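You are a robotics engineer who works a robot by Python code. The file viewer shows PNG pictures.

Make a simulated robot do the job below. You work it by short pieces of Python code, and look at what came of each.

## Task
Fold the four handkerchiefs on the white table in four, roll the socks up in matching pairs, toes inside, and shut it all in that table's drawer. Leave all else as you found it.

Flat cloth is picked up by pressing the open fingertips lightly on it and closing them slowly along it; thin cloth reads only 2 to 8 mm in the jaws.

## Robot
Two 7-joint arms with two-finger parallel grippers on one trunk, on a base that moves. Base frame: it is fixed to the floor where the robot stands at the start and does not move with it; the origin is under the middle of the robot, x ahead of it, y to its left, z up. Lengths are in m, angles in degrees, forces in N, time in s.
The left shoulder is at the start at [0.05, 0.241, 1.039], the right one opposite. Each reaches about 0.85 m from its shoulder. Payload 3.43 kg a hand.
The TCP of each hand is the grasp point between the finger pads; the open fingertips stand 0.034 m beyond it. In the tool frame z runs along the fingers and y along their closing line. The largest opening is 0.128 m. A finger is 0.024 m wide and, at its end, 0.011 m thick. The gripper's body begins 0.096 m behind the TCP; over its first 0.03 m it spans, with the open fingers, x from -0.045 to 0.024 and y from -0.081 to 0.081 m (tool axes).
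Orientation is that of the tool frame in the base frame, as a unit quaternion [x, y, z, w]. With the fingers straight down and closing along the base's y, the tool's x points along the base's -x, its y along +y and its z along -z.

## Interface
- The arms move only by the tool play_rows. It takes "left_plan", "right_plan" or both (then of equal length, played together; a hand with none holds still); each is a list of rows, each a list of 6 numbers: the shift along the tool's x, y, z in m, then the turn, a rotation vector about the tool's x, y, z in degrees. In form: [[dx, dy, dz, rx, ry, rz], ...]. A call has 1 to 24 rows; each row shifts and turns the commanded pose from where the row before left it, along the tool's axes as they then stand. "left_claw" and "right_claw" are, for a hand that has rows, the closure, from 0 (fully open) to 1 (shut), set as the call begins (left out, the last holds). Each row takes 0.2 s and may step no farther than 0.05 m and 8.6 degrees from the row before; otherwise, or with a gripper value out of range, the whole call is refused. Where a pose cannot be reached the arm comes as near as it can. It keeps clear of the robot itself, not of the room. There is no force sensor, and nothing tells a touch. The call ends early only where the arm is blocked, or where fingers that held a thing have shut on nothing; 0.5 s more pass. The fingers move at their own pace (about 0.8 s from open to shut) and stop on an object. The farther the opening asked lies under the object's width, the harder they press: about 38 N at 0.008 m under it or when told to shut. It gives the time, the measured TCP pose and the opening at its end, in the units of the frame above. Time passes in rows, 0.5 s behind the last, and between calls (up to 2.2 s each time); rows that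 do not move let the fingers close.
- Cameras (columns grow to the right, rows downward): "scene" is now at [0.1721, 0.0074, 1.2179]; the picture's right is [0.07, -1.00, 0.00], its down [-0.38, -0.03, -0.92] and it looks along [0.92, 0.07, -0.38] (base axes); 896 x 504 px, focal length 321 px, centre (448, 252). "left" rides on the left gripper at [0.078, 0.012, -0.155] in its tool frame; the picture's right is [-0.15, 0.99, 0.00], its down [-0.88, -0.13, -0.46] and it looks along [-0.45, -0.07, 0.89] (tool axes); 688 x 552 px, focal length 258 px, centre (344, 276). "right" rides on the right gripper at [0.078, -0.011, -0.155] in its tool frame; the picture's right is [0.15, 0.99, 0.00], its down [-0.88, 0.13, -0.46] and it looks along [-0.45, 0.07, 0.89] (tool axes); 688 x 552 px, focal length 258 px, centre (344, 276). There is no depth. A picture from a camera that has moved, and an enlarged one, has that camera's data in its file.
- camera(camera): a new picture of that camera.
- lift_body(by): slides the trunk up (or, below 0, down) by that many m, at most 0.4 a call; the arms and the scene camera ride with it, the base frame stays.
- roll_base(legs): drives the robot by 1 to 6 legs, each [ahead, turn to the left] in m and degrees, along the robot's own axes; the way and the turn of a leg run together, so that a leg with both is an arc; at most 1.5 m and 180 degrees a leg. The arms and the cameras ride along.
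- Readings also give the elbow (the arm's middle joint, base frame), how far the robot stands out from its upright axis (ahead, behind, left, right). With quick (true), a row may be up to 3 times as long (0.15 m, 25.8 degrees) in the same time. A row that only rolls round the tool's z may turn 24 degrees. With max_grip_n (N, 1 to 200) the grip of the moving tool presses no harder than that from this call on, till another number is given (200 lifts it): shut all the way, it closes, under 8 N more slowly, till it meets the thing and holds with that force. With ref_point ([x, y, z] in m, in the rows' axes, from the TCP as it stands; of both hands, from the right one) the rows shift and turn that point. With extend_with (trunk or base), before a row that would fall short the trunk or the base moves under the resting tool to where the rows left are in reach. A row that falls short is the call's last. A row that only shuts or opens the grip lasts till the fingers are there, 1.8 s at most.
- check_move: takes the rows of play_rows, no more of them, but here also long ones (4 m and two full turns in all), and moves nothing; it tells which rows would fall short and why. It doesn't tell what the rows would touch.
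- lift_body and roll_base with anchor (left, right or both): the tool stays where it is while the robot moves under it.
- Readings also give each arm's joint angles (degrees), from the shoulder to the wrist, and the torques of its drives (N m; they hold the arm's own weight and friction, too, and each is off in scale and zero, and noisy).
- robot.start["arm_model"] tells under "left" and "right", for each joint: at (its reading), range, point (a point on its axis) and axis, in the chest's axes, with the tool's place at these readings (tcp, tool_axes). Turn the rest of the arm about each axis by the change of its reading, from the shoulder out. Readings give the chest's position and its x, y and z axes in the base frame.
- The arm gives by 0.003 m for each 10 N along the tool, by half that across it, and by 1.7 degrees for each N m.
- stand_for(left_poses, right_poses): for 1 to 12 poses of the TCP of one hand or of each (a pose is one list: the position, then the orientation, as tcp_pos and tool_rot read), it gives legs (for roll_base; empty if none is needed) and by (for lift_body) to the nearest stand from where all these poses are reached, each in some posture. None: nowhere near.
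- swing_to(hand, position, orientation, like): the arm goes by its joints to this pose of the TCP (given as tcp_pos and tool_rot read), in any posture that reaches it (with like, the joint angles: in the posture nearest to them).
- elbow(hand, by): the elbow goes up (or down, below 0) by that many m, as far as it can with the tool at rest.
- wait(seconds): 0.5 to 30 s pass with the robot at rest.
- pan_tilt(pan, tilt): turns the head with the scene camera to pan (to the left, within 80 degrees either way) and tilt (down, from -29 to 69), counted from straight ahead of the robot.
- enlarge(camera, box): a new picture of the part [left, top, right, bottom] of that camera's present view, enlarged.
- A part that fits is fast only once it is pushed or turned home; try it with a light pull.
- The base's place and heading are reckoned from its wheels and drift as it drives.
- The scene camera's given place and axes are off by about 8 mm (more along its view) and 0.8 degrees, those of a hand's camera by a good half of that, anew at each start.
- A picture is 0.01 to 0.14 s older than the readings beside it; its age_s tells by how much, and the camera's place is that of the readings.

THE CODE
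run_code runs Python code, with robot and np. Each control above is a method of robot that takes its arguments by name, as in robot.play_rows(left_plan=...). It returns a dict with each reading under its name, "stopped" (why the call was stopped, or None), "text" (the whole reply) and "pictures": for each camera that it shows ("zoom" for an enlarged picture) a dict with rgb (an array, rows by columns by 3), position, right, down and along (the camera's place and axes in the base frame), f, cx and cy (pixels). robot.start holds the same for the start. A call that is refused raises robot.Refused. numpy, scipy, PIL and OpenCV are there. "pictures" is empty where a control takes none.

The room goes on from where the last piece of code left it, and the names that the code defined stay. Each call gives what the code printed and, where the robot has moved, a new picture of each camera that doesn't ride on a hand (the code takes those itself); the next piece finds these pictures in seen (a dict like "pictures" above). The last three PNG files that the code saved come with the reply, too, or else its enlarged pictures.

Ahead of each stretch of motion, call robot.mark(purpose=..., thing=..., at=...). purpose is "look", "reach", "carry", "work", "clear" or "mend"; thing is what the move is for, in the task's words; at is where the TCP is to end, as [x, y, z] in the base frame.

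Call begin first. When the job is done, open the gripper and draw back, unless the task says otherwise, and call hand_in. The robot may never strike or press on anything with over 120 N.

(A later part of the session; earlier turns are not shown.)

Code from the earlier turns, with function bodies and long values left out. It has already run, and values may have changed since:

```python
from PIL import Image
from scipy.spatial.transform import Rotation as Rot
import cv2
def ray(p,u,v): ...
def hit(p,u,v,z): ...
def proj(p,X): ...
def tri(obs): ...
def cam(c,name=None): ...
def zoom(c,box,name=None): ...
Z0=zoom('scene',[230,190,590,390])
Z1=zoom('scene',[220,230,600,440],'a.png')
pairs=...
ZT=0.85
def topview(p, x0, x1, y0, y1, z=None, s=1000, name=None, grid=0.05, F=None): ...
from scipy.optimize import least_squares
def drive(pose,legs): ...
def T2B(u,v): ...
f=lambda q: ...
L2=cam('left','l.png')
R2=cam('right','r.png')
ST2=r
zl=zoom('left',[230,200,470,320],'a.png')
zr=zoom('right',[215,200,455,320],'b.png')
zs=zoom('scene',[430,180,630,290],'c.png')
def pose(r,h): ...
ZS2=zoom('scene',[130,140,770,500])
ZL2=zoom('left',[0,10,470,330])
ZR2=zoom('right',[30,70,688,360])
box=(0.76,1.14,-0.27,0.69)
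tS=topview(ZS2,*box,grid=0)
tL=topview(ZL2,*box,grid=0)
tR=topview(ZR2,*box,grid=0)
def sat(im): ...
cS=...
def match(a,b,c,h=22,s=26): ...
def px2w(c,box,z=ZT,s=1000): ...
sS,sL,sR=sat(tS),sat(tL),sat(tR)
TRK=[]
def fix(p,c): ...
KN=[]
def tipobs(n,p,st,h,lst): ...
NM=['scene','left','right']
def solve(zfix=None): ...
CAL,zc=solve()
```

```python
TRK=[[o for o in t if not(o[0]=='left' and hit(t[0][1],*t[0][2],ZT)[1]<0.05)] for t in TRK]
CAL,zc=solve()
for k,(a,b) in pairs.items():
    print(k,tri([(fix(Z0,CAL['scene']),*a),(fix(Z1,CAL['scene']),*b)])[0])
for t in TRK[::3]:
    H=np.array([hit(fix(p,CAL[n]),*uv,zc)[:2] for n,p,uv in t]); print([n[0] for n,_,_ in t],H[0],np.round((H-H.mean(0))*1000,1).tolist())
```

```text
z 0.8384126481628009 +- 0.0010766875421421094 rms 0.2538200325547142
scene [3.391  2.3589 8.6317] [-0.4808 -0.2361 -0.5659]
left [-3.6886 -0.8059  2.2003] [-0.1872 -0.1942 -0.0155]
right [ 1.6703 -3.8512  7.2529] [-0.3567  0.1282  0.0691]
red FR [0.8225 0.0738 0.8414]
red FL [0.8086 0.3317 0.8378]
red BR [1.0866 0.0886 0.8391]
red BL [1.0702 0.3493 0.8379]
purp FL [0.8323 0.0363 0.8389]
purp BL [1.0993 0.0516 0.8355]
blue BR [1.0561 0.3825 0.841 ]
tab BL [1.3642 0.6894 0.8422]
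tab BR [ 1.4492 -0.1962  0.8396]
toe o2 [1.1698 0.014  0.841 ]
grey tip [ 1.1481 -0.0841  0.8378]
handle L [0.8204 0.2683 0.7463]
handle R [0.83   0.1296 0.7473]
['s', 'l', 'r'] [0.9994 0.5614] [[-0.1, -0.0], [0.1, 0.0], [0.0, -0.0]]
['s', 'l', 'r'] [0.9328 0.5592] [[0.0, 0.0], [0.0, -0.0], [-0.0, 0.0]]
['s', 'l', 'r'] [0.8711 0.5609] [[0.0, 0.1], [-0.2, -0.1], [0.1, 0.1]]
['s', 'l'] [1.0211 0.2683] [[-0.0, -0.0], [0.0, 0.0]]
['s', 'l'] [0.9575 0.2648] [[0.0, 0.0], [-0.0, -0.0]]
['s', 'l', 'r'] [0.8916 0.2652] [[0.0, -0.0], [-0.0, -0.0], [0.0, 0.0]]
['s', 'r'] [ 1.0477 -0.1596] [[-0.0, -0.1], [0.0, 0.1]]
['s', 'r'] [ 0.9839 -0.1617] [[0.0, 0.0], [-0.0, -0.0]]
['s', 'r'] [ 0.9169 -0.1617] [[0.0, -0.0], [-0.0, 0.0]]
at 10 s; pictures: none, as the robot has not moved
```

```python
ZT=0.8380
def ccam(c,name=None): return fix(cam(c,name),CAL[c])
def czoom(c,box,name=None): return fix(zoom(c,box,name),CAL[c])
S2c=fix(ZS2,CAL['scene']); R2c=fix(R2,CAL['right']); L2c=fix(L2,CAL['left'])
A_=hit(R2c,15,72,ZT); B_=hit(L2c,461,1,ZT); print('front corners',A_,B_,np.linalg.norm(A_-B_))
TH=np.degrees(np.arctan2(-(B_-A_)[0],(B_-A_)[1])); TC=(A_+B_)[:2]/2; print(TH,TC)
def B2T(X):
    c,s=np.cos(np.radians(TH)),np.sin(np.radians(TH)); d=np.array(X)[:2]-TC
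    return np.array([c*d[0]+s*d[1],-s*d[0]+c*d[1],X[2]-ZT])
def W(u,v,h=0): return np.array([*T2B(u,v),ZT+h])
def tview(p,u0,u1,v0,v1,h=0,s=1000,name=None,grid=0.05): return topview(p,u0,u1,v0,v1,z=ZT+h,s=s,name=name,grid=grid,F=T2B)
def thit(p,u,v,h=0): return B2T(hit(p,u,v,ZT+h))
_=tview(S2c,-0.05,0.66,-0.5,0.5,name='a.png')
AM=robot.start['arm_model']
def fk(h,q,full=False):
    m=AM[h]; R_=np.eye(3); t=np.zeros(3); pts=[];axs=[]
    for i in range(7):
        a=np.array(m['axis'][i]);a=a/np.linalg.norm(a);p=np.array(m['point'][i])
        pts.append(R_@p+t);axs.append(R_@a)
        Ri=Rot.from_rotvec(a*np.radians(q[i]-m['at'][i])).as_matrix()
        t=R_@(p-Ri@p)+t; R_=R_@Ri
    P=R_@np.array(m['tcp'])+t; Q=R_@np.array(m['tool_axes']).T
    return (P,Q,np.array(pts),np.array(axs)) if full else (P,Q)
def chest(st):
    return np.array(st['chest position']),np.array(st['chest axes']).T
def ik(h,P,Q,q0,ch,w=2e-4):
    c,A=ch; Pl=A.T@(P-c); Ql=A.T@Q.as_matrix(); rg=np.array(AM[h]['range'])
    def res(q):
        p,R_=fk(h,q); return np.r_[(p-Pl),0.2*Rot.from_matrix(R_@Ql.T).as_rotvec(),w*np.radians(q-q0)]
    q0=np.clip(np.array(q0,float),rg[:,0]+1.1,rg[:,1]-1.1)
    s=least_squares(res,q0,bounds=(rg[:,0]+1,rg[:,1]-1),x_scale=30); return s.x,np.linalg.norm(s.fun[:6])
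c,A=chest(ST2)
for h in('left','right'):
    p,R_=fk(h,ST2[h+'_joint angles']); print(c+A@p,ST2[h+'_tcp_pos'])
print('robot in table',B2T([*ST2['robot x, y, heading'][:2],ZT]))
```

```text
front corners [ 0.84   -0.2493  0.838 ] [0.7743 0.6424 0.838 ] 0.8940956238174411
4.213060248504204 [0.8072 0.1965]
[0.9748 0.5031 1.0608] [0.9748, 0.5031, 1.0609]
[0.915  0.1161 1.0319] [0.9149, 0.1162, 1.0317]
robot in table [-0.3267  0.0113  0.    ]
at 10 s; pictures: a.png
```

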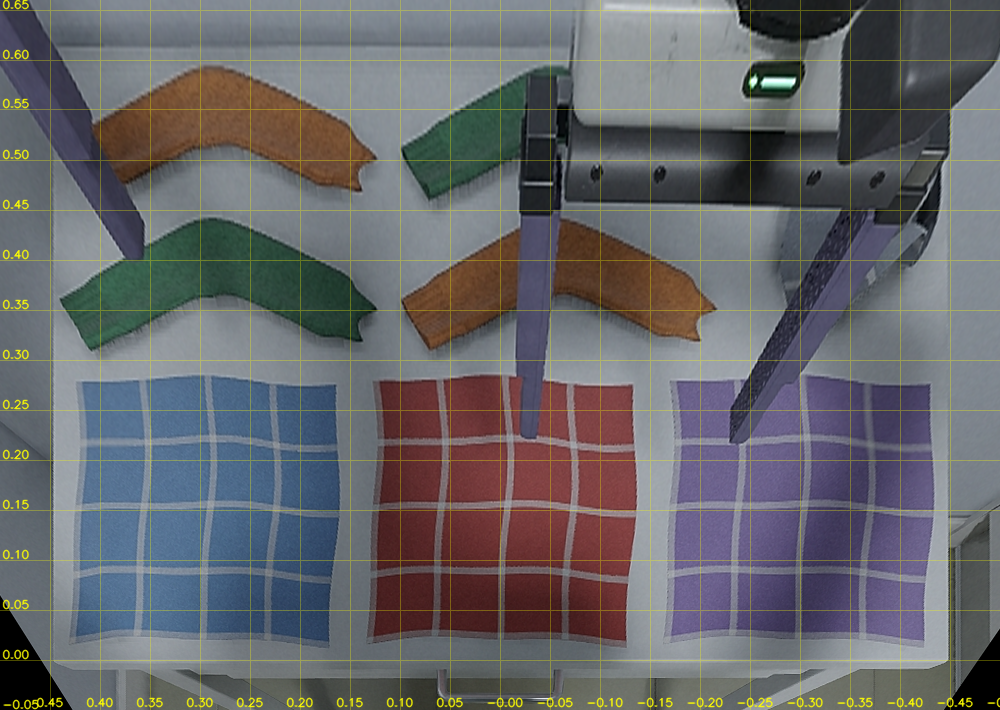

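```python
def ori(psi,lean=0,ldir=0):
    # fingers down, camera side (tool x) towards table heading psi; then finger direction leaned by `lean` towards table heading ldir
    R0=Rot.from_euler('z',psi+TH,degrees=True)*Rot.from_euler('x',180,degrees=True)
    a=np.radians(ldir+TH); ax=np.array([np.sin(a),-np.cos(a),0])
    return Rot.from_rotvec(ax*np.radians(lean))*R0
def tcp_from_tip(tip,Q): return np.array(tip)-Q.apply([0,0,0.034])
print(ori(180).as_quat(), ori(180,30,0).apply([0,0,1]))
def stand(u,v,hd,z=1.189):
    return np.array([*T2B(u,v),z]),Rot.from_euler('z',hd+TH,degrees=True).as_matrix()
def trypath(h,path,ch,q0,verbose=True):
    out=[];q=np.array(q0,float)
    for (u,v,hh,psi,lean,ld) in path:
        Q=ori(psi,lean,ld); q,e=ik(h,tcp_from_tip(W(u,v,hh),Q),Q,q,ch); out.append((q,e))
        if verbose:
            _,_,pts,_=fk(h,q,True); print(h,(u,v,hh,psi,lean),np.round(q),'err %.3f'%e,'elb',np.round(pts[3],2),'wr',np.round(pts[5],2))
    return out
ch=chest(ST2)
qL=np.array(ST2['left_joint angles']);qR=np.array(ST2['right_joint angles'])
for h,sg,q0 in(('left',1,qL),('right',-1,qR)):
    q0=q0.copy();q0[6]=140
    trypath(h,[(0.255,sg*0.095,0,sg*90,0,0),(0.15,sg*0.095,0.1,sg*90,10,0),(0.06,sg*0.095,0.01,sg*90,25,0),(0.0,sg*0.095,0.03,sg*90,25,0)],ch,q0)
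```

```text
[-0.0368  0.9993  0.     -0.    ] [ 0.4986  0.0367 -0.866 ]
left (0.255, 0.095, 0, 90, 0) [  87.   12. -101.   57.  -86.   78.  136.] err 0.000 elb [ 0.36  0.29 -0.02] wr [ 0.58  0.1  -0.08]
left (0.15, 0.095, 0.1, 90, 10) [ 99.  29. -98. 104. -93.  82. 166.] err 0.000 elb [0.33 0.38 0.04] wr [0.43 0.09 0.01]
left (0.06, 0.095, 0.01, 90, 25) [  44.   29.  -69.  132. -150.  110.  171.] err 0.000 elb [ 0.25  0.37 -0.2 ] wr [ 0.27  0.09 -0.1 ]
left (0.0, 0.095, 0.03, 90, 25) [  37.   30.  -67.  143. -154.  114.  171.] err 0.019 elb [ 0.22  0.38 -0.22] wr [ 0.22  0.11 -0.09]
right (0.255, -0.095, 0, -90, 0) [  79.   11.  -86.   54. -100.   86.  132.] err 0.000 elb [ 0.35 -0.28 -0.06] wr [ 0.59 -0.09 -0.08]
right (0.15, -0.095, 0.1, -90, 10) [  85.   29.  -81.  103. -102.   94.  161.] err 0.000 elb [ 0.33 -0.38 -0.02] wr [ 0.43 -0.1   0.01]
right (0.06, -0.095, 0.01, -90, 25) [  48.   32.  -72.  132. -147.  105.  171.] err 0.000 elb [ 0.26 -0.39 -0.18] wr [ 0.28 -0.1  -0.1 ]
right (0.0, -0.095, 0.03, -90, 25) [  40.   31.  -68.  143. -151.  114.  171.] err 0.011 elb [ 0.23 -0.38 -0.21] wr [ 0.22 -0.11 -0.08]
at 10 s; pictures: none, as the robot has not moved
```

```python
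def torows(P,Q,poses):
    rows=[]
    for P2,Q2 in poses:
        rows.append([float(x) for x in np.r_[Q.inv().apply(P2-P),np.degrees((Q.inv()*Q2).as_rotvec())]]); P,Q=P2,Q2
    return rows
def TP(u,v,h,psi,lean=0,ld=0):
    Q=ori(psi,lean,ld); return tcp_from_tip(W(u,v,h),Q),Q
ST=ST2
def chk(L=None,R=None):
    kw={}
    if L: kw['left_plan']=torows(*pose(ST,'left'),L)
    if R: kw['right_plan']=torows(*pose(ST,'right'),R)
    r=robot.check_move(**kw); print(r['text']); return r
for sp in (0.112,0.10):
    L=[TP(0.22,0.2,0.1,-90),TP(0.255,sp,0.05,-90),TP(0.255,sp,0,-90),TP(0.15,sp,0.1,-90,10,0),TP(0.06,sp,0.01,-90,20,0),TP(0.01,sp,0.03,-90,20,0)]
    R=[TP(0.22,-0.15,0.1,90),TP(0.255,-sp,0.05,90),TP(0.255,-sp,0,90),TP(0.15,-sp,0.1,90,10,0),TP(0.06,-sp,0.01,90,20,0),TP(0.01,-sp,0.03,90,20,0)]
    r_=chk(L,R)
print(r_.keys())
```

```text
every row is in reach
every row is in reach
dict_keys(['stopped', 'text', 'every row is in reach', 'pictures'])
at 10 s; pictures: scene
```

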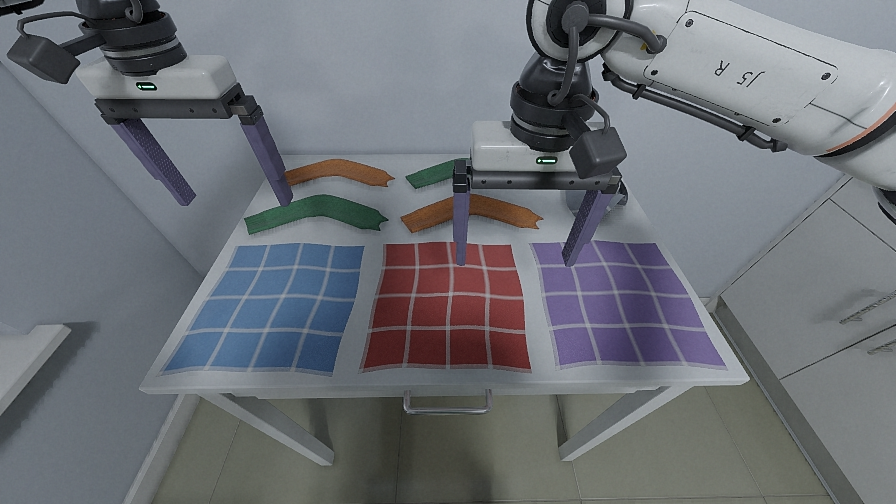

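```python
for sp in (0.09,0.08,0.06,0.04):
    L=[TP(0.22,0.2,0.1,-90),TP(0.2,sp,0.05,-90)]
    R=[TP(0.22,-0.15,0.1,90),TP(0.2,-sp,0.05,90)]
    print(sp);r_=chk(L,R)
z_=czoom('scene',[440,0,680,200]); im=z_['rgb'].copy()
def drawbox(im,p,o,A,lo,hi,col):
    import itertools
    cs=[np.array([(lo,hi)[i][0],(lo,hi)[j][1],(lo,hi)[k][2]]) for i,j,k in itertools.product((0,1),repeat=3)]
    for a in range(8):
        for b in range(a):
            if bin(a^b).count('1')==1: cv2.line(im,tuple(int(x) for x in proj(p,o+A@cs[a])),tuple(int(x) for x in proj(p,o+A@cs[b])),col,1,cv2.LINE_AA)
A=np.stack([R2['right'],R2['down'],R2['along']],1)
drawbox(im,z_,np.array(R2['position']),A,(-.016,-.016,-.03),(.016,.016,0),(255,255,0))
P,Q=pose(ST,'right'); drawbox(im,z_,P,Q.as_matrix(),(-.045,-.081,-.126),(.024,.081,-.096),(0,255,255))
Image.fromarray(im).save('a.png')
```

```text
0.09
every row is in reach
0.08
every row is in reach
0.06
left hand would fall short: row 2 (row 2: the arm would meet the other arm; short by 0.006 m and 0.0 degrees; another posture of the arm reaches the last pose; with extend_with the robot looks for a place from which the rows are in reach)
0.04
left hand would fall short: row 2 (row 2: the arm would meet the other arm; short by 0.022 m and 0.0 degrees; another posture of the arm reaches the last pose; with extend_with the robot looks for a place from which the rows are in reach)
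right hand would fall short: row 2 (row 2: the arm would meet the other arm; short by 0.011 m and 0.0 degrees; another posture of the arm reaches the last pose; with extend_with the robot looks for a place from which the rows are in reach)
at 10 s; pictures: scene, a.png
```

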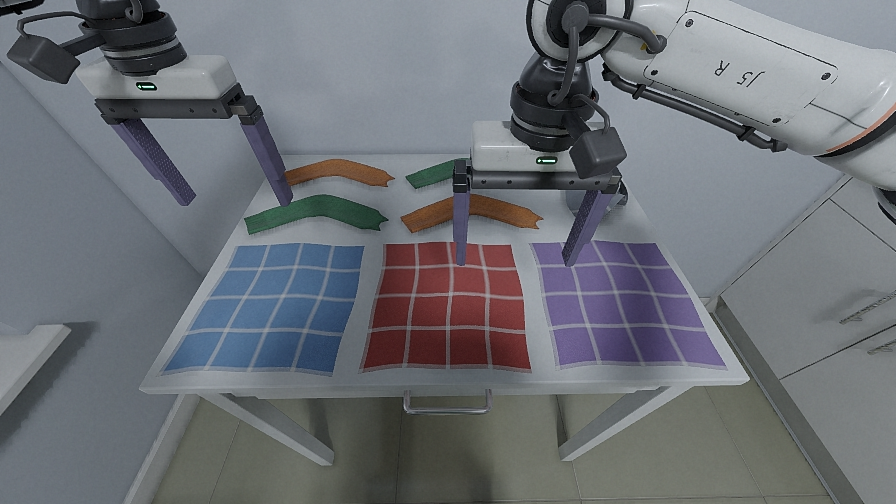

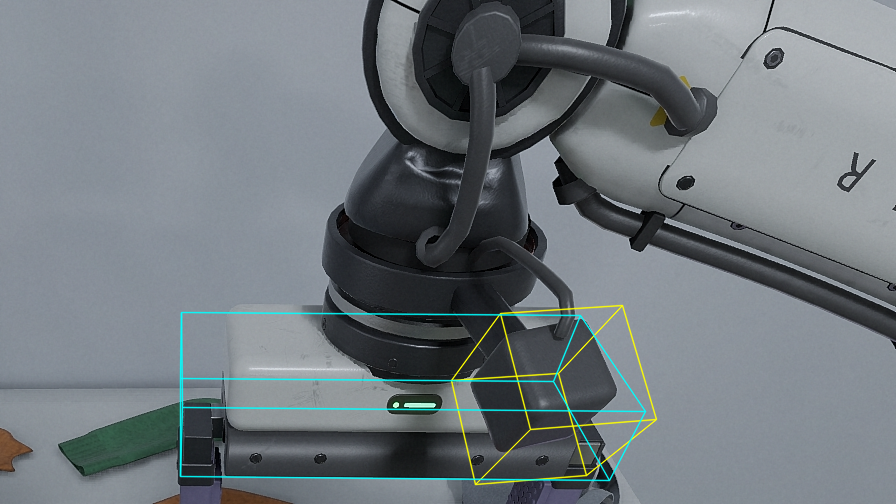

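```python
from scipy.interpolate import PchipInterpolator
from scipy.spatial.transform import Slerp
LOG=[]
CMD={h:pose(ST,h) for h in('left','right')}
def claw(g): return float(np.clip(1-g/0.128,0,1))
def sync(h=None):
    for k in ([h] if h else ['left','right']): CMD[k]=pose(ST,k)
def dense(paths,step=0.035,ang=8.0,ease=True):
    # paths: {hand:[poses]} incl. start; equal lengths; step may be a list per segment
    m=len(next(iter(paths.values())))-1
    steps=step if hasattr(step,'__len__') else [step]*m
    dur=[max(max(np.linalg.norm(p[i+1][0]-p[i][0])/steps[i],np.degrees((p[i][1].inv()*p[i+1][1]).magnitude())/ang,0.3) for p in paths.values()) for i in range(m)]
    T=np.r_[0,np.cumsum(dur)]; n=int(np.ceil(T[-1]-1e-6))
    while True:
        ts=np.linspace(0,T[-1],n+1)[1:]; out={};ok=True
        for h,p in paths.items():
            Ps=PchipInterpolator(T,np.array([x[0] for x in p]))(ts) if m>1 else np.array([p[0][0]+(p[1][0]-p[0][0])*t/T[-1] for t in ts])
            Qs=Slerp(T,Rot.concatenate([x[1] for x in p]))(np.clip(ts,0,T[-1]))
            out[h]=[(Ps[i],Qs[i]) for i in range(n)]
            rw=np.array(torows(*p[0],out[h]))
            if np.linalg.norm(rw[:,:3],axis=1).max()>0.0495 or np.linalg.norm(rw[:,3:],axis=1).max()>8.55: ok=False
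        if ok: return out
        n+=1
def show(st=None):
    st=st or ST
    for h in('left','right'):
        P,Q=pose(st,h); tip=B2T(P+Q.apply([0,0,.034]))
        print(h,'tip',tip,'gap',st[h+'_finger_gap'],'err mm',np.round((P-CMD[h][0])*1000,1),'q',np.round(st[h+'_joint angles']).astype(int).tolist(),'tq',st[h+'_joint torques'][:4])
    print('t',st['time_s'],'stopped',st['stopped'],'chest z',st['chest position'][2])
def play(out,lg=None,rg=None,**kw):
    global ST
    n=len(next(iter(out.values()))); k=int(np.ceil(n/24)); cuts=np.round(np.linspace(0,n,k+1)).astype(int)
    for a,b in zip(cuts[:-1],cuts[1:]):
        args=dict(kw)
        for h in out:
            args[h+'_plan']=torows(*CMD[h],out[h][a:b])
            g={'left':lg,'right':rg}[h]
            if g is not None and a==0: args[h+'_claw']=claw(g)
        ST=robot.play_rows(**args); LOG.append(ST)
        for h in out: CMD[h]=out[h][b-1]
        if ST['stopped']:
            print('STOPPED',ST['stopped']); show(); sync(); raise RuntimeError(ST['stopped'])
    return ST
def go(L=None,R=None,lg=None,rg=None,step=0.035,ang=8.0,**kw):
    paths={}
    if L: paths['left']=[CMD['left']]+L
    if R: paths['right']=[CMD['right']]+R
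    return play(dense(paths,step,ang),lg,rg,**kw)
def grip(lg=None,rg=None,n=1,**kw):
    out={h:[CMD[h]]*n for h,g in(('left',lg),('right',rg)) if g is not None}
    return play(out,lg,rg,**kw)
def mark(purpose,thing,p): robot.mark(purpose=purpose,thing=thing,at=[float(x) for x in (p[0] if isinstance(p,tuple) else p)])
L=[TP(0.245,0.125,0.07,-90),TP(0.254,0.109,0.015,-90)]
R=[TP(0.24,-0.125,0.07,90),TP(0.250,-0.114,0.015,90)]
mark('reach','red handkerchief',L[-1])
go(L,R,lg=0.034,rg=0.034,step=[0.035,0.02]); show()
La=ccam('left','l.png');Ra=ccam('right','r.png')
a=tview(La,0.18,0.33,0.02,0.17,s=3000,grid=0.01);b=tview(Ra,0.18,0.33,-0.17,-0.02,s=3000,grid=0.01)
Image.fromarray(np.hstack([a,b])).save('a.png')
```

```text
left tip [0.2548 0.1081 0.0145] gap 0.0342 err mm [ 0.9 -0.8 -0.5] q [90, 14, -106, 59, -81, 77, -45] tq [16.27, 0.02, 4.66, -0.76]
right tip [ 0.2509 -0.1142  0.0149] gap 0.0344 err mm [ 0.9 -0.  -0.1] q [82, 15, -87, 59, -97, 86, -48] tq [17.53, 0.08, 4.97, 0.24]
t 13.6 stopped None chest z 1.1889
at 14 s; pictures: scene, l.png, r.png, a.png
```

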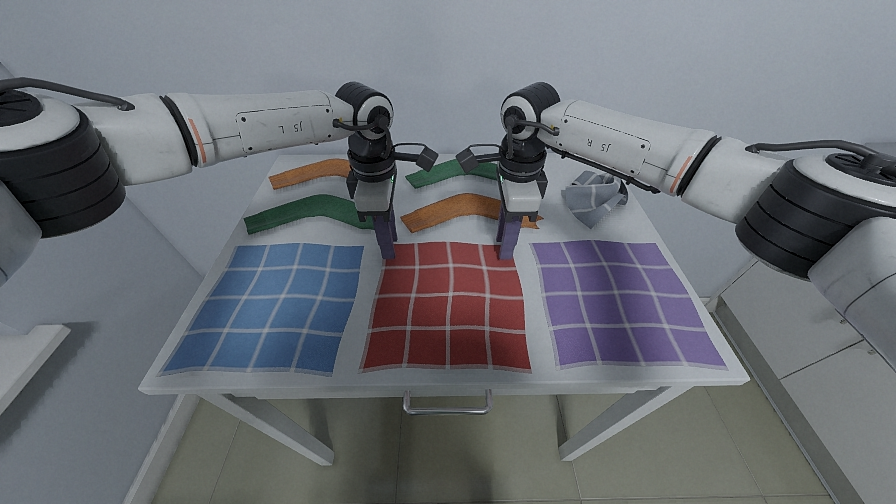

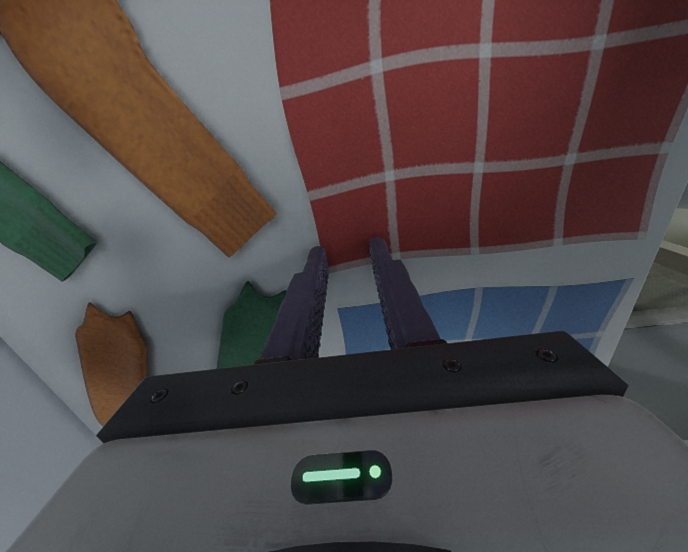

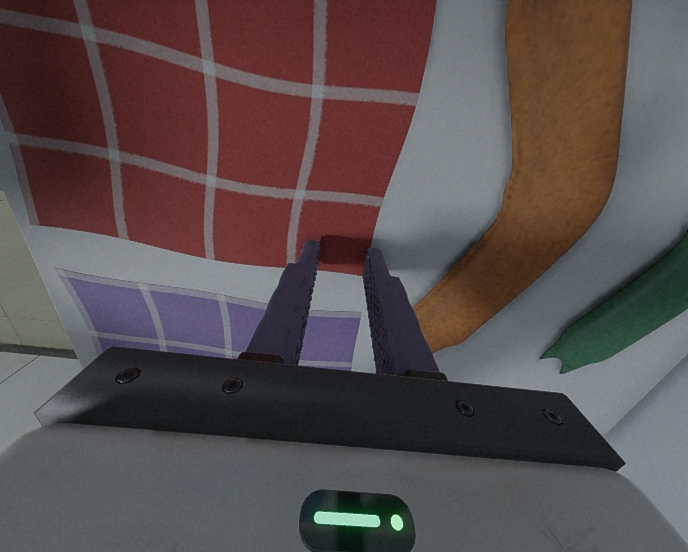

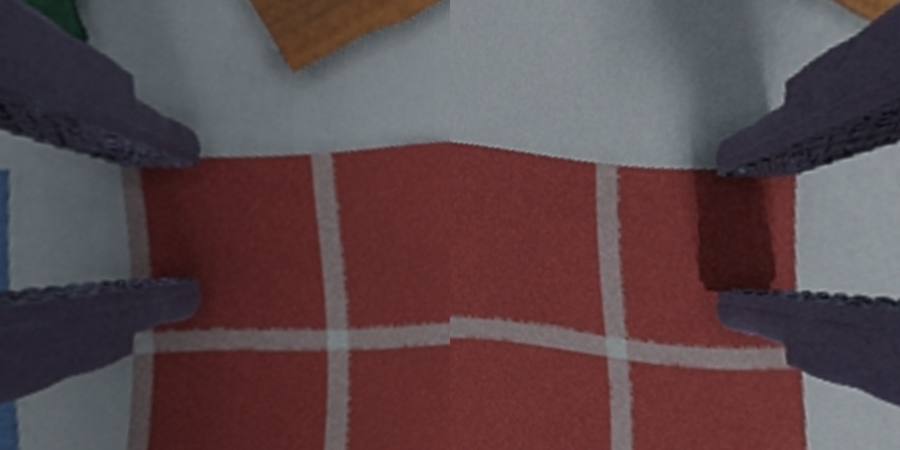

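```python
zs_=czoom('scene',[350,220,550,332])
a=tview(zs_,0.18,0.33,-0.17,0.17,s=2000,grid=0); 
for p,c in((La,(0.2163,0.0577)),(Ra,(0.2143,-0.0757))):
    bx=(c[0]-.035,c[0]+.035,c[1]-.035,c[1]+.035)
    A1=sat(tview(p,*bx,s=2000,grid=0));A2=sat(tview(S2c,*bx,s=2000,grid=0))
    m,q=match(A2,A1,(70,70),h=30,s=20); X1=W(bx[1]-(m[1]+.5)/2000,bx[3]-(m[0]+.5)/2000);X2=W(bx[1]-70.5/2000,bx[3]-70.5/2000)
    print(q,B2T(tri([(p,*proj(p,X1)),(S2c,*proj(S2c,X2))])[0]))
def jac(h,st):
    c,A=chest(st); P,Q,pts,axs=fk(h,st[h+'_joint angles'],True)
    return np.array([A@np.cross(axs[i],P-pts[i]) for i in range(7)])
def force(h,st,ref):
    d=np.array(st[h+'_joint torques'])-np.array(ref[h+'_joint torques']); J=jac(h,st)
    return -np.linalg.lstsq(J,d,rcond=None)[0]
mark('reach','red handkerchief',TP(0.251,0.109,-0.001,-90))
go([TP(0.2505,0.110,0.003,-90)],[TP(0.2465,-0.114,0.003,90)],step=0.006); ref=ST; show()
go([TP(0.2505,0.110,-0.001,-90)],[TP(0.2465,-0.114,-0.001,90)],step=0.002); show()
print(force('left',ST,ref),force('right',ST,ref))
```

```text
0.99319464 [0.2149 0.0586 0.0016]
0.99388015 [ 0.2133 -0.0767  0.0012]
left tip [0.2513 0.1091 0.0037] gap 0.0342 err mm [ 1.  -0.9  0.7] q [90, 15, -106, 60, -82, 76, -44] tq [15.43, -0.02, 4.43, -0.66]
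right tip [ 0.247  -0.114   0.0032] gap 0.0344 err mm [0.5 0.1 0.2] q [80, 16, -88, 60, -98, 85, -47] tq [17.38, -0.01, 4.62, 1.03]
t 14.5 stopped None chest z 1.1889
left tip [0.2514 0.1091 0.0034] gap 0.0342 err mm [ 1.  -0.8  4.4] q [90, 15, -106, 60, -82, 76, -44] tq [12.05, -0.92, 2.99, -0.75]
right tip [ 0.2471 -0.1141  0.003 ] gap 0.0344 err mm [0.5 0.1 4. ] q [80, 15, -88, 60, -98, 85, -47] tq [13.53, -1.19, 3.3, -0.2]
t 15.0 stopped None chest z 1.1891
[-1.5885  1.3481  7.3393] [-2.0178 -2.1002  8.4217]
at 15 s; pictures: scene, 052_zoom.png
```

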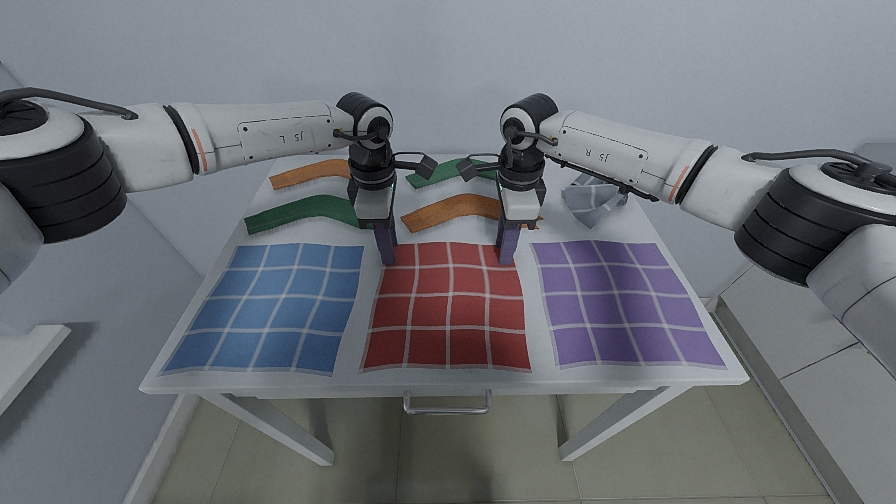

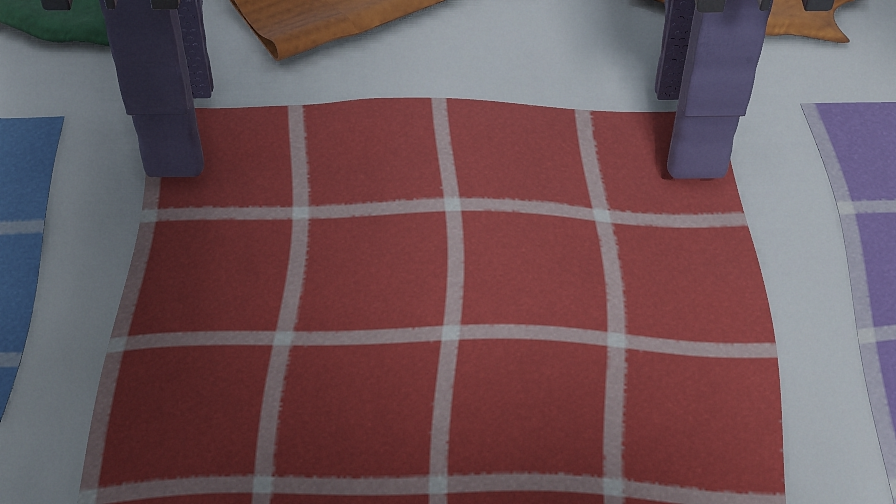

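```python
mark('work','red handkerchief',TP(0.251,0.109,0.003,-90))
out={'left':[TP(0.2505,0.110,0.0005,-90)]*4,'right':[TP(0.2465,-0.114,0.0005,90)]*4}
play(out,lg=0,rg=0,max_grip_n=20); show()
zl=czoom('left',[250,180,450,340]);zr=czoom('right',[245,180,445,340])
Image.fromarray(np.hstack([zl['rgb'],zr['rgb']])).save('a.png')
zs_=czoom('scene',[330,220,570,385],'b.png')
```

```text
left tip [0.2511 0.1091 0.0034] gap 0.0112 err mm [ 0.7 -0.8  2.9] q [90, 15, -106, 60, -82, 76, -44] tq [13.41, -0.63, 3.09, -0.93]
right tip [ 0.2466 -0.114   0.0031] gap 0.0157 err mm [-0.1  0.   2.6] q [80, 16, -88, 60, -98, 85, -47] tq [14.72, -0.61, 3.87, 0.58]
t 16.3 stopped None chest z 1.1889
at 16 s; pictures: scene, a.png, b.png
```

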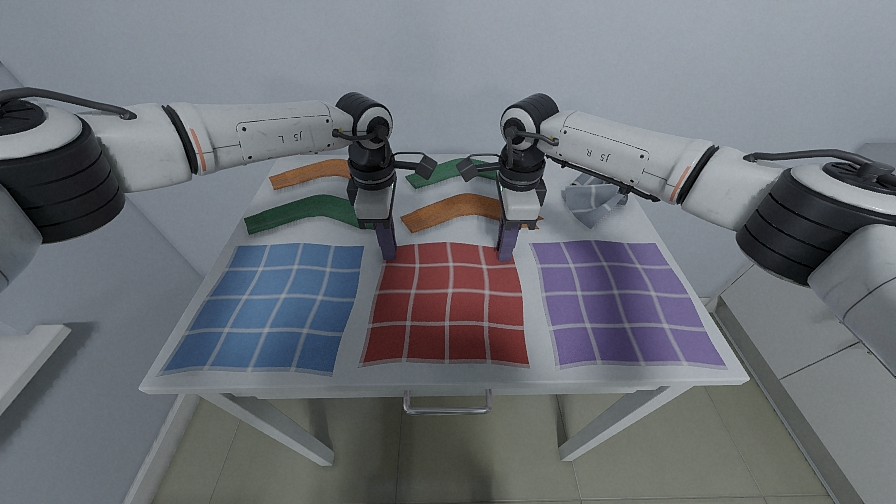

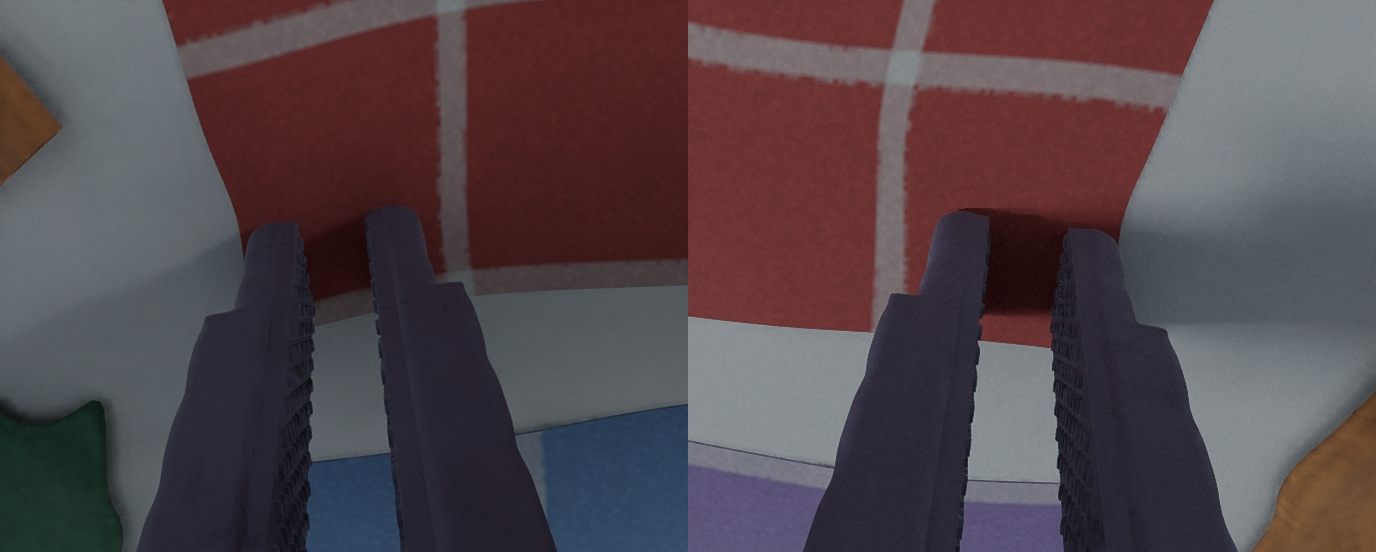

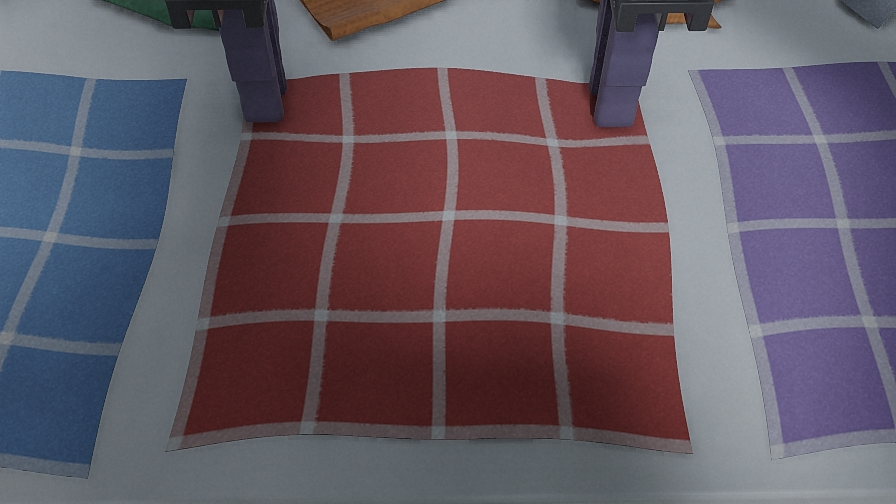

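```python
ST=robot.wait(seconds=0.6); show()
def handpics(name='a.png',box=((250,180,450,340),(245,180,445,340))):
    zl=czoom('left',box[0]);zr=czoom('right',box[1])
    Image.fromarray(np.hstack([zl['rgb'],zr['rgb']])).save(name); return zl,zr
_=handpics()
```

```text
left tip [0.2509 0.109  0.0034] gap 0.0 err mm [ 0.4 -1.   2.9] q [90, 15, -106, 61, -82, 76, -44] tq [13.53, -0.06, 3.63, -0.47]
right tip [ 0.2466 -0.1141  0.0031] gap 0.0 err mm [ 0.  -0.1  2.6] q [80, 16, -88, 60, -98, 85, -47] tq [14.47, 0.63, 3.67, 0.04]
t 16.9 stopped None chest z 1.1889
at 17 s; pictures: scene, a.png
```

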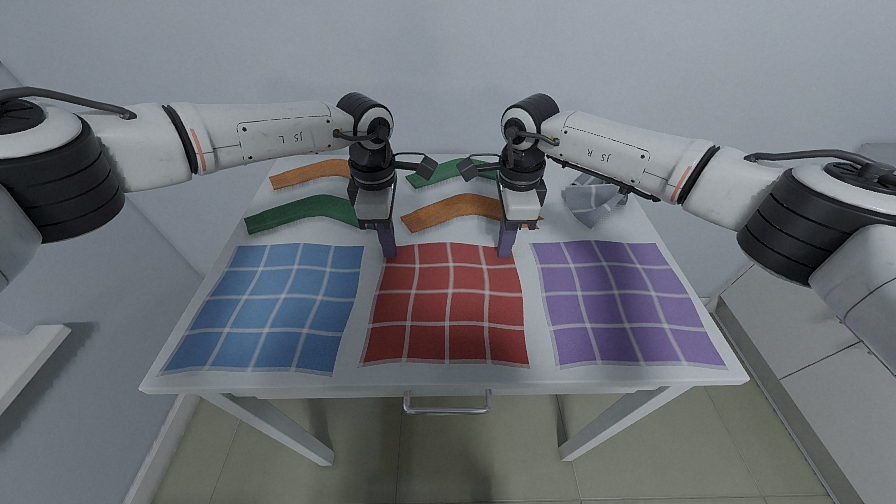

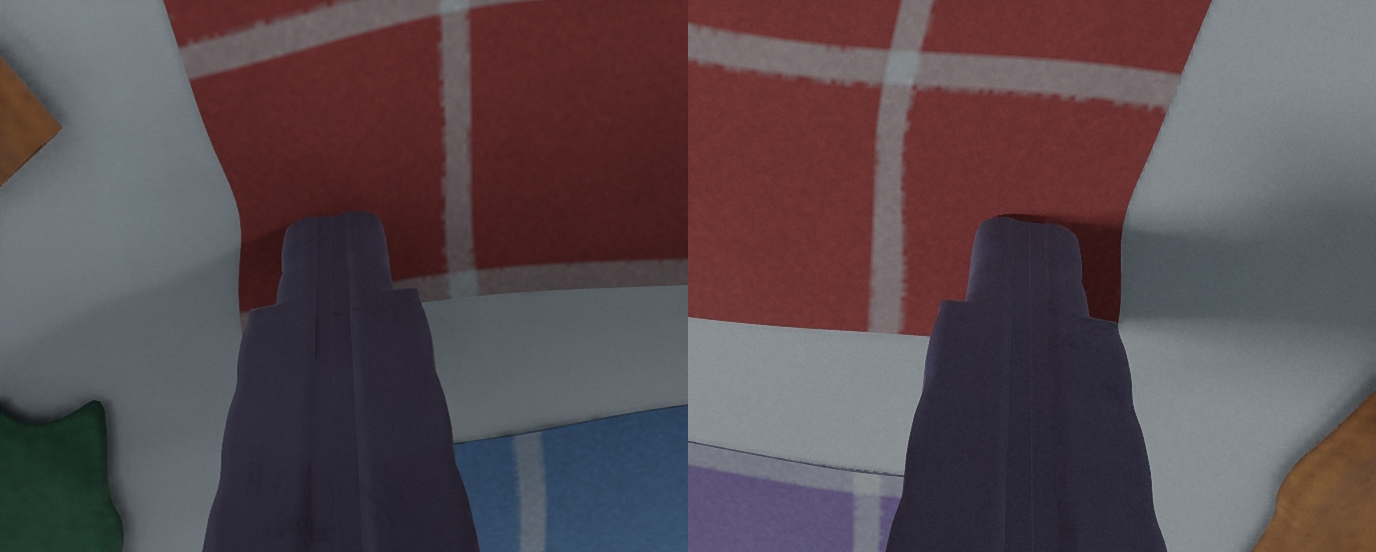

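```python
mark('mend','red handkerchief',TP(0.24,0.11,0.01,-90))
go([TP(0.2505,0.110,0.010,-90),TP(0.240,0.110,0.010,-90)],[TP(0.2465,-0.114,0.010,90),TP(0.236,-0.114,0.010,90)],lg=0.064,rg=0.064,step=0.005,max_grip_n=200); show()
La=ccam('left');Ra=ccam('right')
a=tview(La,0.15,0.33,0.0,0.16,h=0.002,s=3000,grid=0.01);b=tview(Ra,0.15,0.33,-0.16,0.0,h=0.002,s=3000,grid=0.01)
def gridlab(im,u1,v1,s,grid):
    im=im.copy();H,W_=im.shape[:2];ov=im.copy()
    us=np.arange(np.floor(u1/grid+1e-6)*grid,u1-H/s,-grid);vs=np.arange(np.floor(v1/grid+1e-6)*grid,v1-W_/s,-grid)
    for u in us: cv2.line(ov,(0,int((u1-u)*s)),(W_,int((u1-u)*s)),(255,255,0),1)
    for v in vs: cv2.line(ov,(int((v1-v)*s),0),(int((v1-v)*s),H),(255,255,0),1)
    im=cv2.addWeighted(ov,.25,im,.75,0)
    for u in us: cv2.putText(im,'%.2f'%u,(2,int((u1-u)*s)-2),0,0.38,(255,255,0),1,cv2.LINE_AA)
    for v in vs: cv2.putText(im,'%.2f'%v,(int((v1-v)*s)-14,H-4),0,0.38,(255,255,0),1,cv2.LINE_AA)
    return im
Image.fromarray(gridlab(np.hstack([a,b]),0.33,0.16,3000,0.02)).save('a.png')
```

```text
left tip [0.2408 0.1098 0.0104] gap 0.0644 err mm [ 0.8 -0.2  0.4] q [91, 17, -106, 66, -83, 76, -41] tq [15.56, -0.53, 5.17, -0.94]
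right tip [ 0.2368 -0.1153  0.0099] gap 0.0641 err mm [ 0.7 -1.2 -0.1] q [81, 18, -88, 65, -98, 86, -44] tq [16.9, -1.21, 5.28, 0.17]
t 18.1 stopped None chest z 1.1888
at 18 s; pictures: scene, a.png
```

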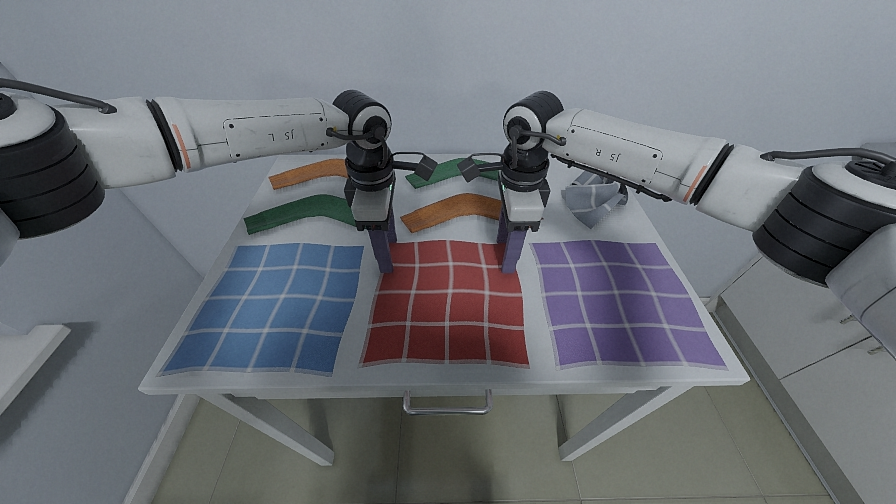

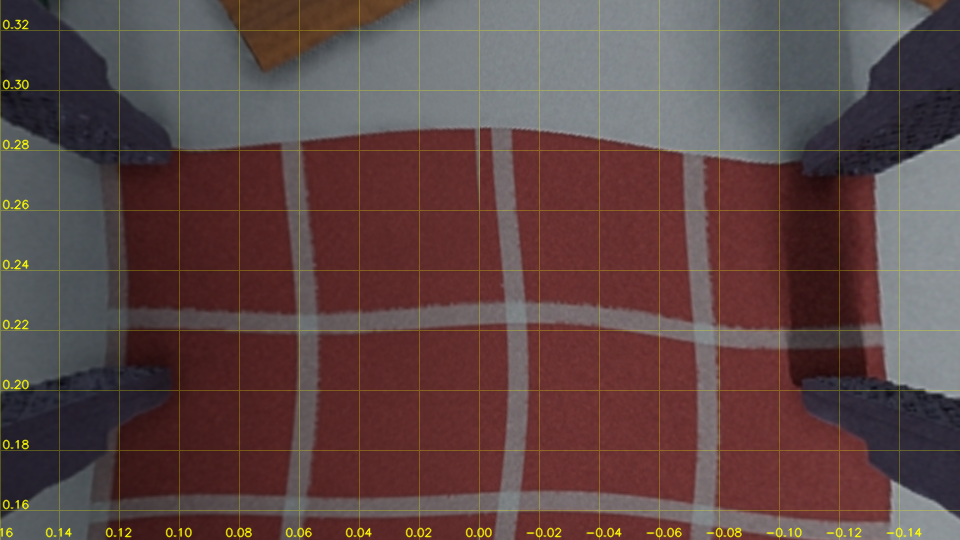

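```python
mark('work','red handkerchief',TP(0.24,0.11,0.003,-90))
go([TP(0.2395,0.109,0.001,-90)],[TP(0.2355,-0.114,0.001,90)],step=0.005); show()
grip(0,0,n=1,max_grip_n=20); show()
_=handpics(box=((230,160,470,352),(225,160,465,352)))
zs_=czoom('scene',[330,220,570,385],'b.png')
```

```text
left tip [0.2404 0.1089 0.0036] gap 0.0641 err mm [ 0.8 -0.   2.6] q [90, 17, -106, 65, -83, 76, -41] tq [13.47, -1.14, 4.36, -0.9]
right tip [ 0.2364 -0.1143  0.0031] gap 0.0638 err mm [ 0.8 -0.2  2.1] q [80, 18, -88, 64, -98, 85, -44] tq [15.75, -1.43, 4.48, 0.28]
t 18.8 stopped None chest z 1.1891
left tip [0.2405 0.108  0.0034] gap 0.0022 err mm [ 0.9 -0.7  2.4] q [90, 17, -106, 65, -83, 75, -41] tq [13.22, 0.23, 3.43, -0.57]
right tip [ 0.2362 -0.1139  0.0031] gap 0.0022 err mm [0.5 0.1 2.1] q [80, 18, -88, 65, -98, 85, -44] tq [15.02, 0.66, 3.99, 0.09]
t 22.4 stopped None chest z 1.1889
at 22 s; pictures: scene, a.png, b.png
```

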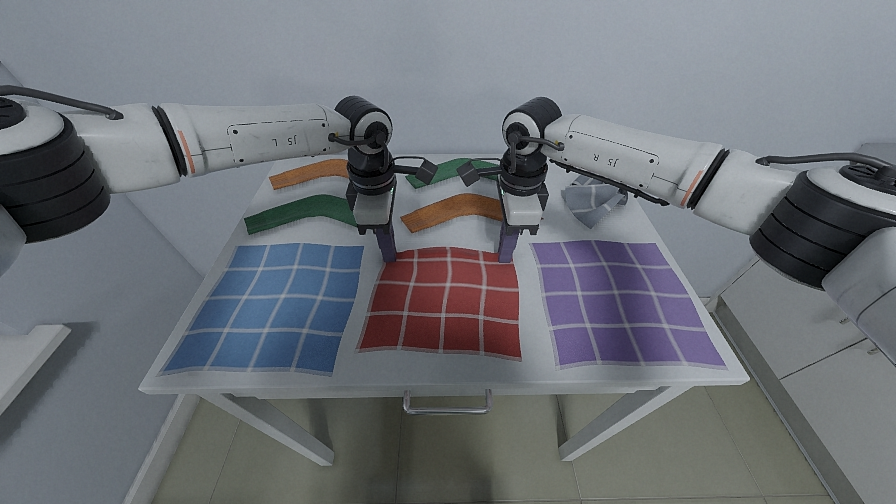

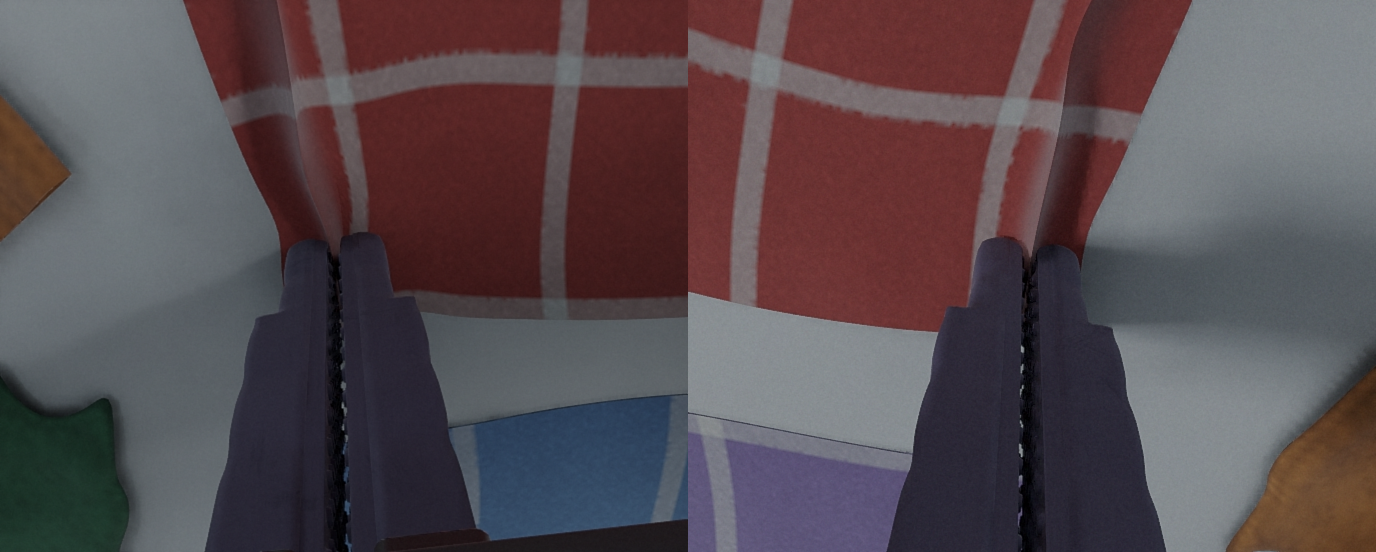

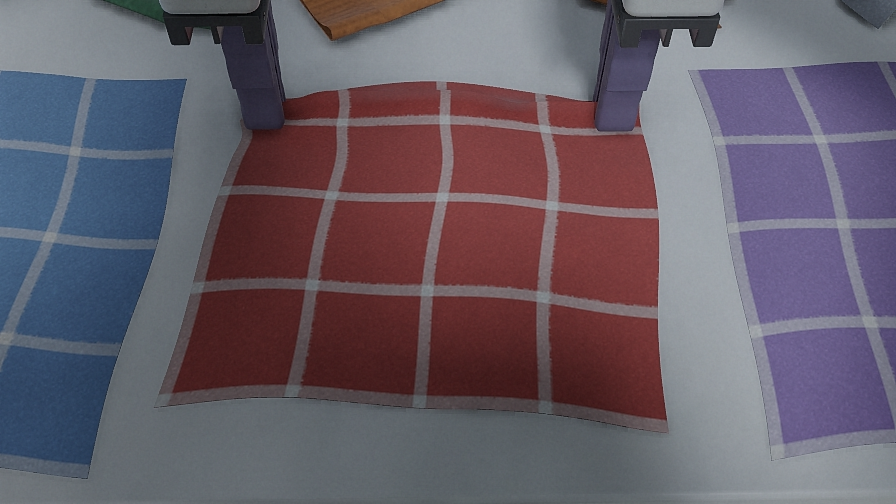

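```python
def top(u0,u1,v0,v1,name='a.png',h=0.002,s=2000,grid=0.02,c='scene',p=None):
    if p is None:
        full=ccam(c); pts=np.array([proj(full,W(u,v,h)) for u in(u0,u1) for v in(v0,v1)])
        Hh,Ww=full['rgb'].shape[:2]
        lo=np.clip(pts.min(0)-3,0,[Ww,Hh]);hi=np.clip(pts.max(0)+3,0,[Ww,Hh])
        try: p=czoom(c,[*lo,*hi])
        except Exception as e: p=full
    im=tview(p,u0,u1,v0,v1,h=h,s=s,grid=0)
    if grid: im=gridlab(im,u1,v1,s,grid)
    if name: Image.fromarray(im).save(name)
    return im
_=top(-0.01,0.31,-0.2,0.2)
La=ccam('left');Ra=ccam('right')
Image.fromarray(np.vstack([top(0,0.3,-0.17,0.17,None,p=La),top(0,0.3,-0.17,0.17,None,p=Ra)])).save('b.png')
```

```text
at 22 s; pictures: a.png, b.png
```

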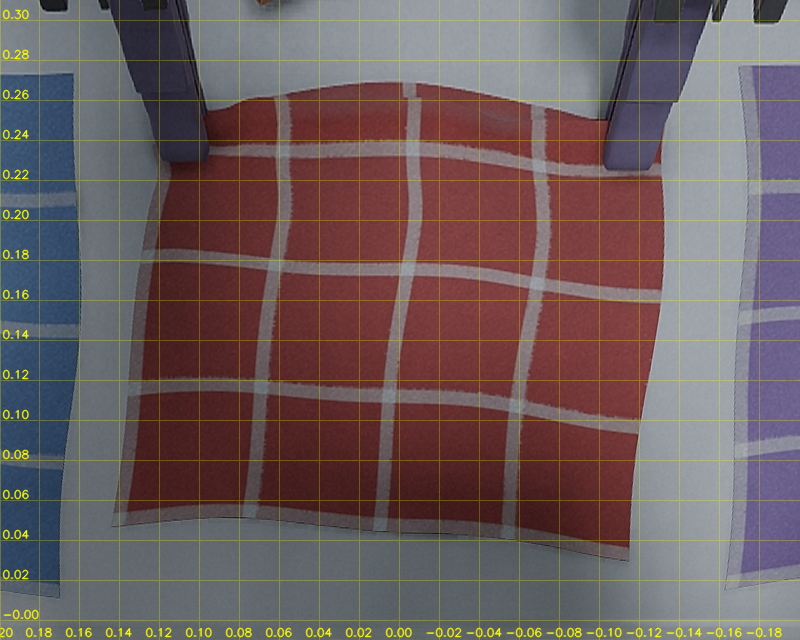

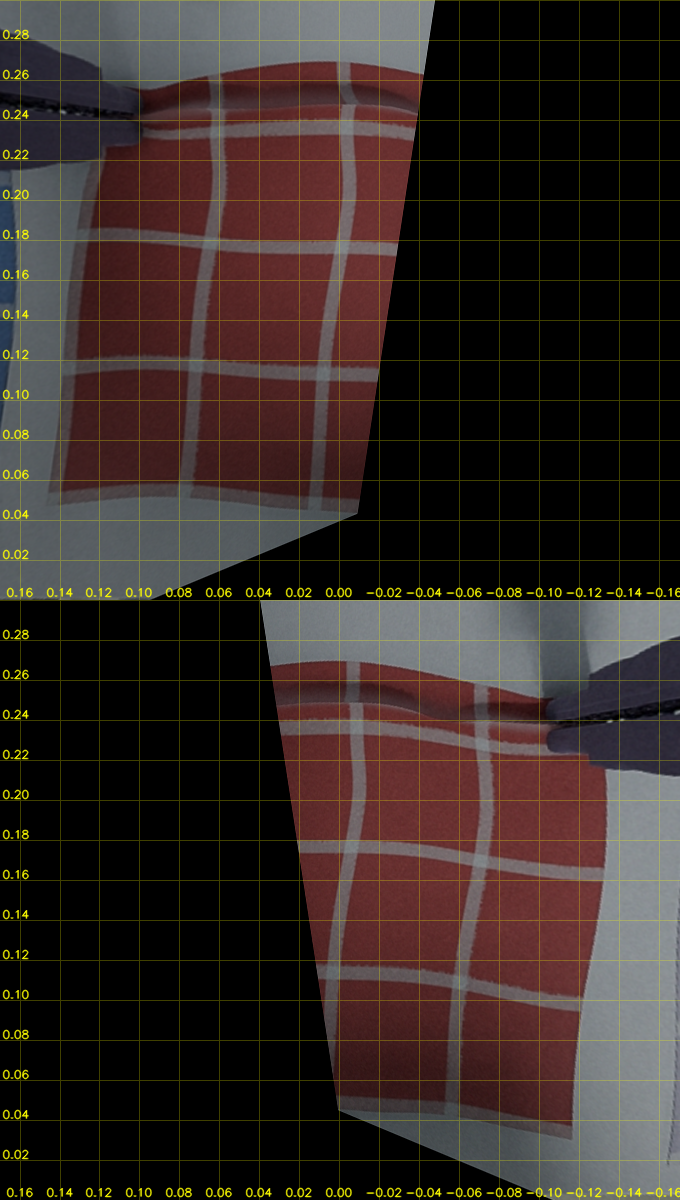

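```python
L=[TP(0.228,0.110,0.035,-90,3),TP(0.18,0.118,0.075,-90,14),TP(0.125,0.126,0.052,-90,26),TP(0.104,0.128,0.020,-90,30)]
R=[TP(0.222,-0.112,0.035,90,3),TP(0.165,-0.104,0.08,90,14),TP(0.102,-0.097,0.055,90,26),TP(0.078,-0.095,0.020,90,30)]
_=chk(L,R)
if _['every row is in reach'] if 'every row is in reach' in _ else False or 'every row' in _['text']: pass
assert 'every row' in _['text']
mark('work','red handkerchief',L[-1])
go(L,R,step=0.018); show()
_=handpics(box=((180,60,520,332),(175,60,515,332)))
zs_=czoom('scene',[310,240,590,410],'b.png')
```

```text
every row is in reach
left tip [0.1037 0.1269 0.0201] gap 0.0022 err mm [-0.2 -1.2  0.1] q [97, 33, -119, 132, -134, 76, 20] tq [10.73, -0.13, 4.66, 0.63]
right tip [ 0.0783 -0.095   0.0198] gap 0.0022 err mm [ 0.3 -0.1 -0.1] q [76, 34, -100, 133, -140, 91, 10] tq [11.75, -0.19, 5.6, 0.92]
t 25.7 stopped None chest z 1.1894
at 26 s; pictures: scene, a.png, b.png
```

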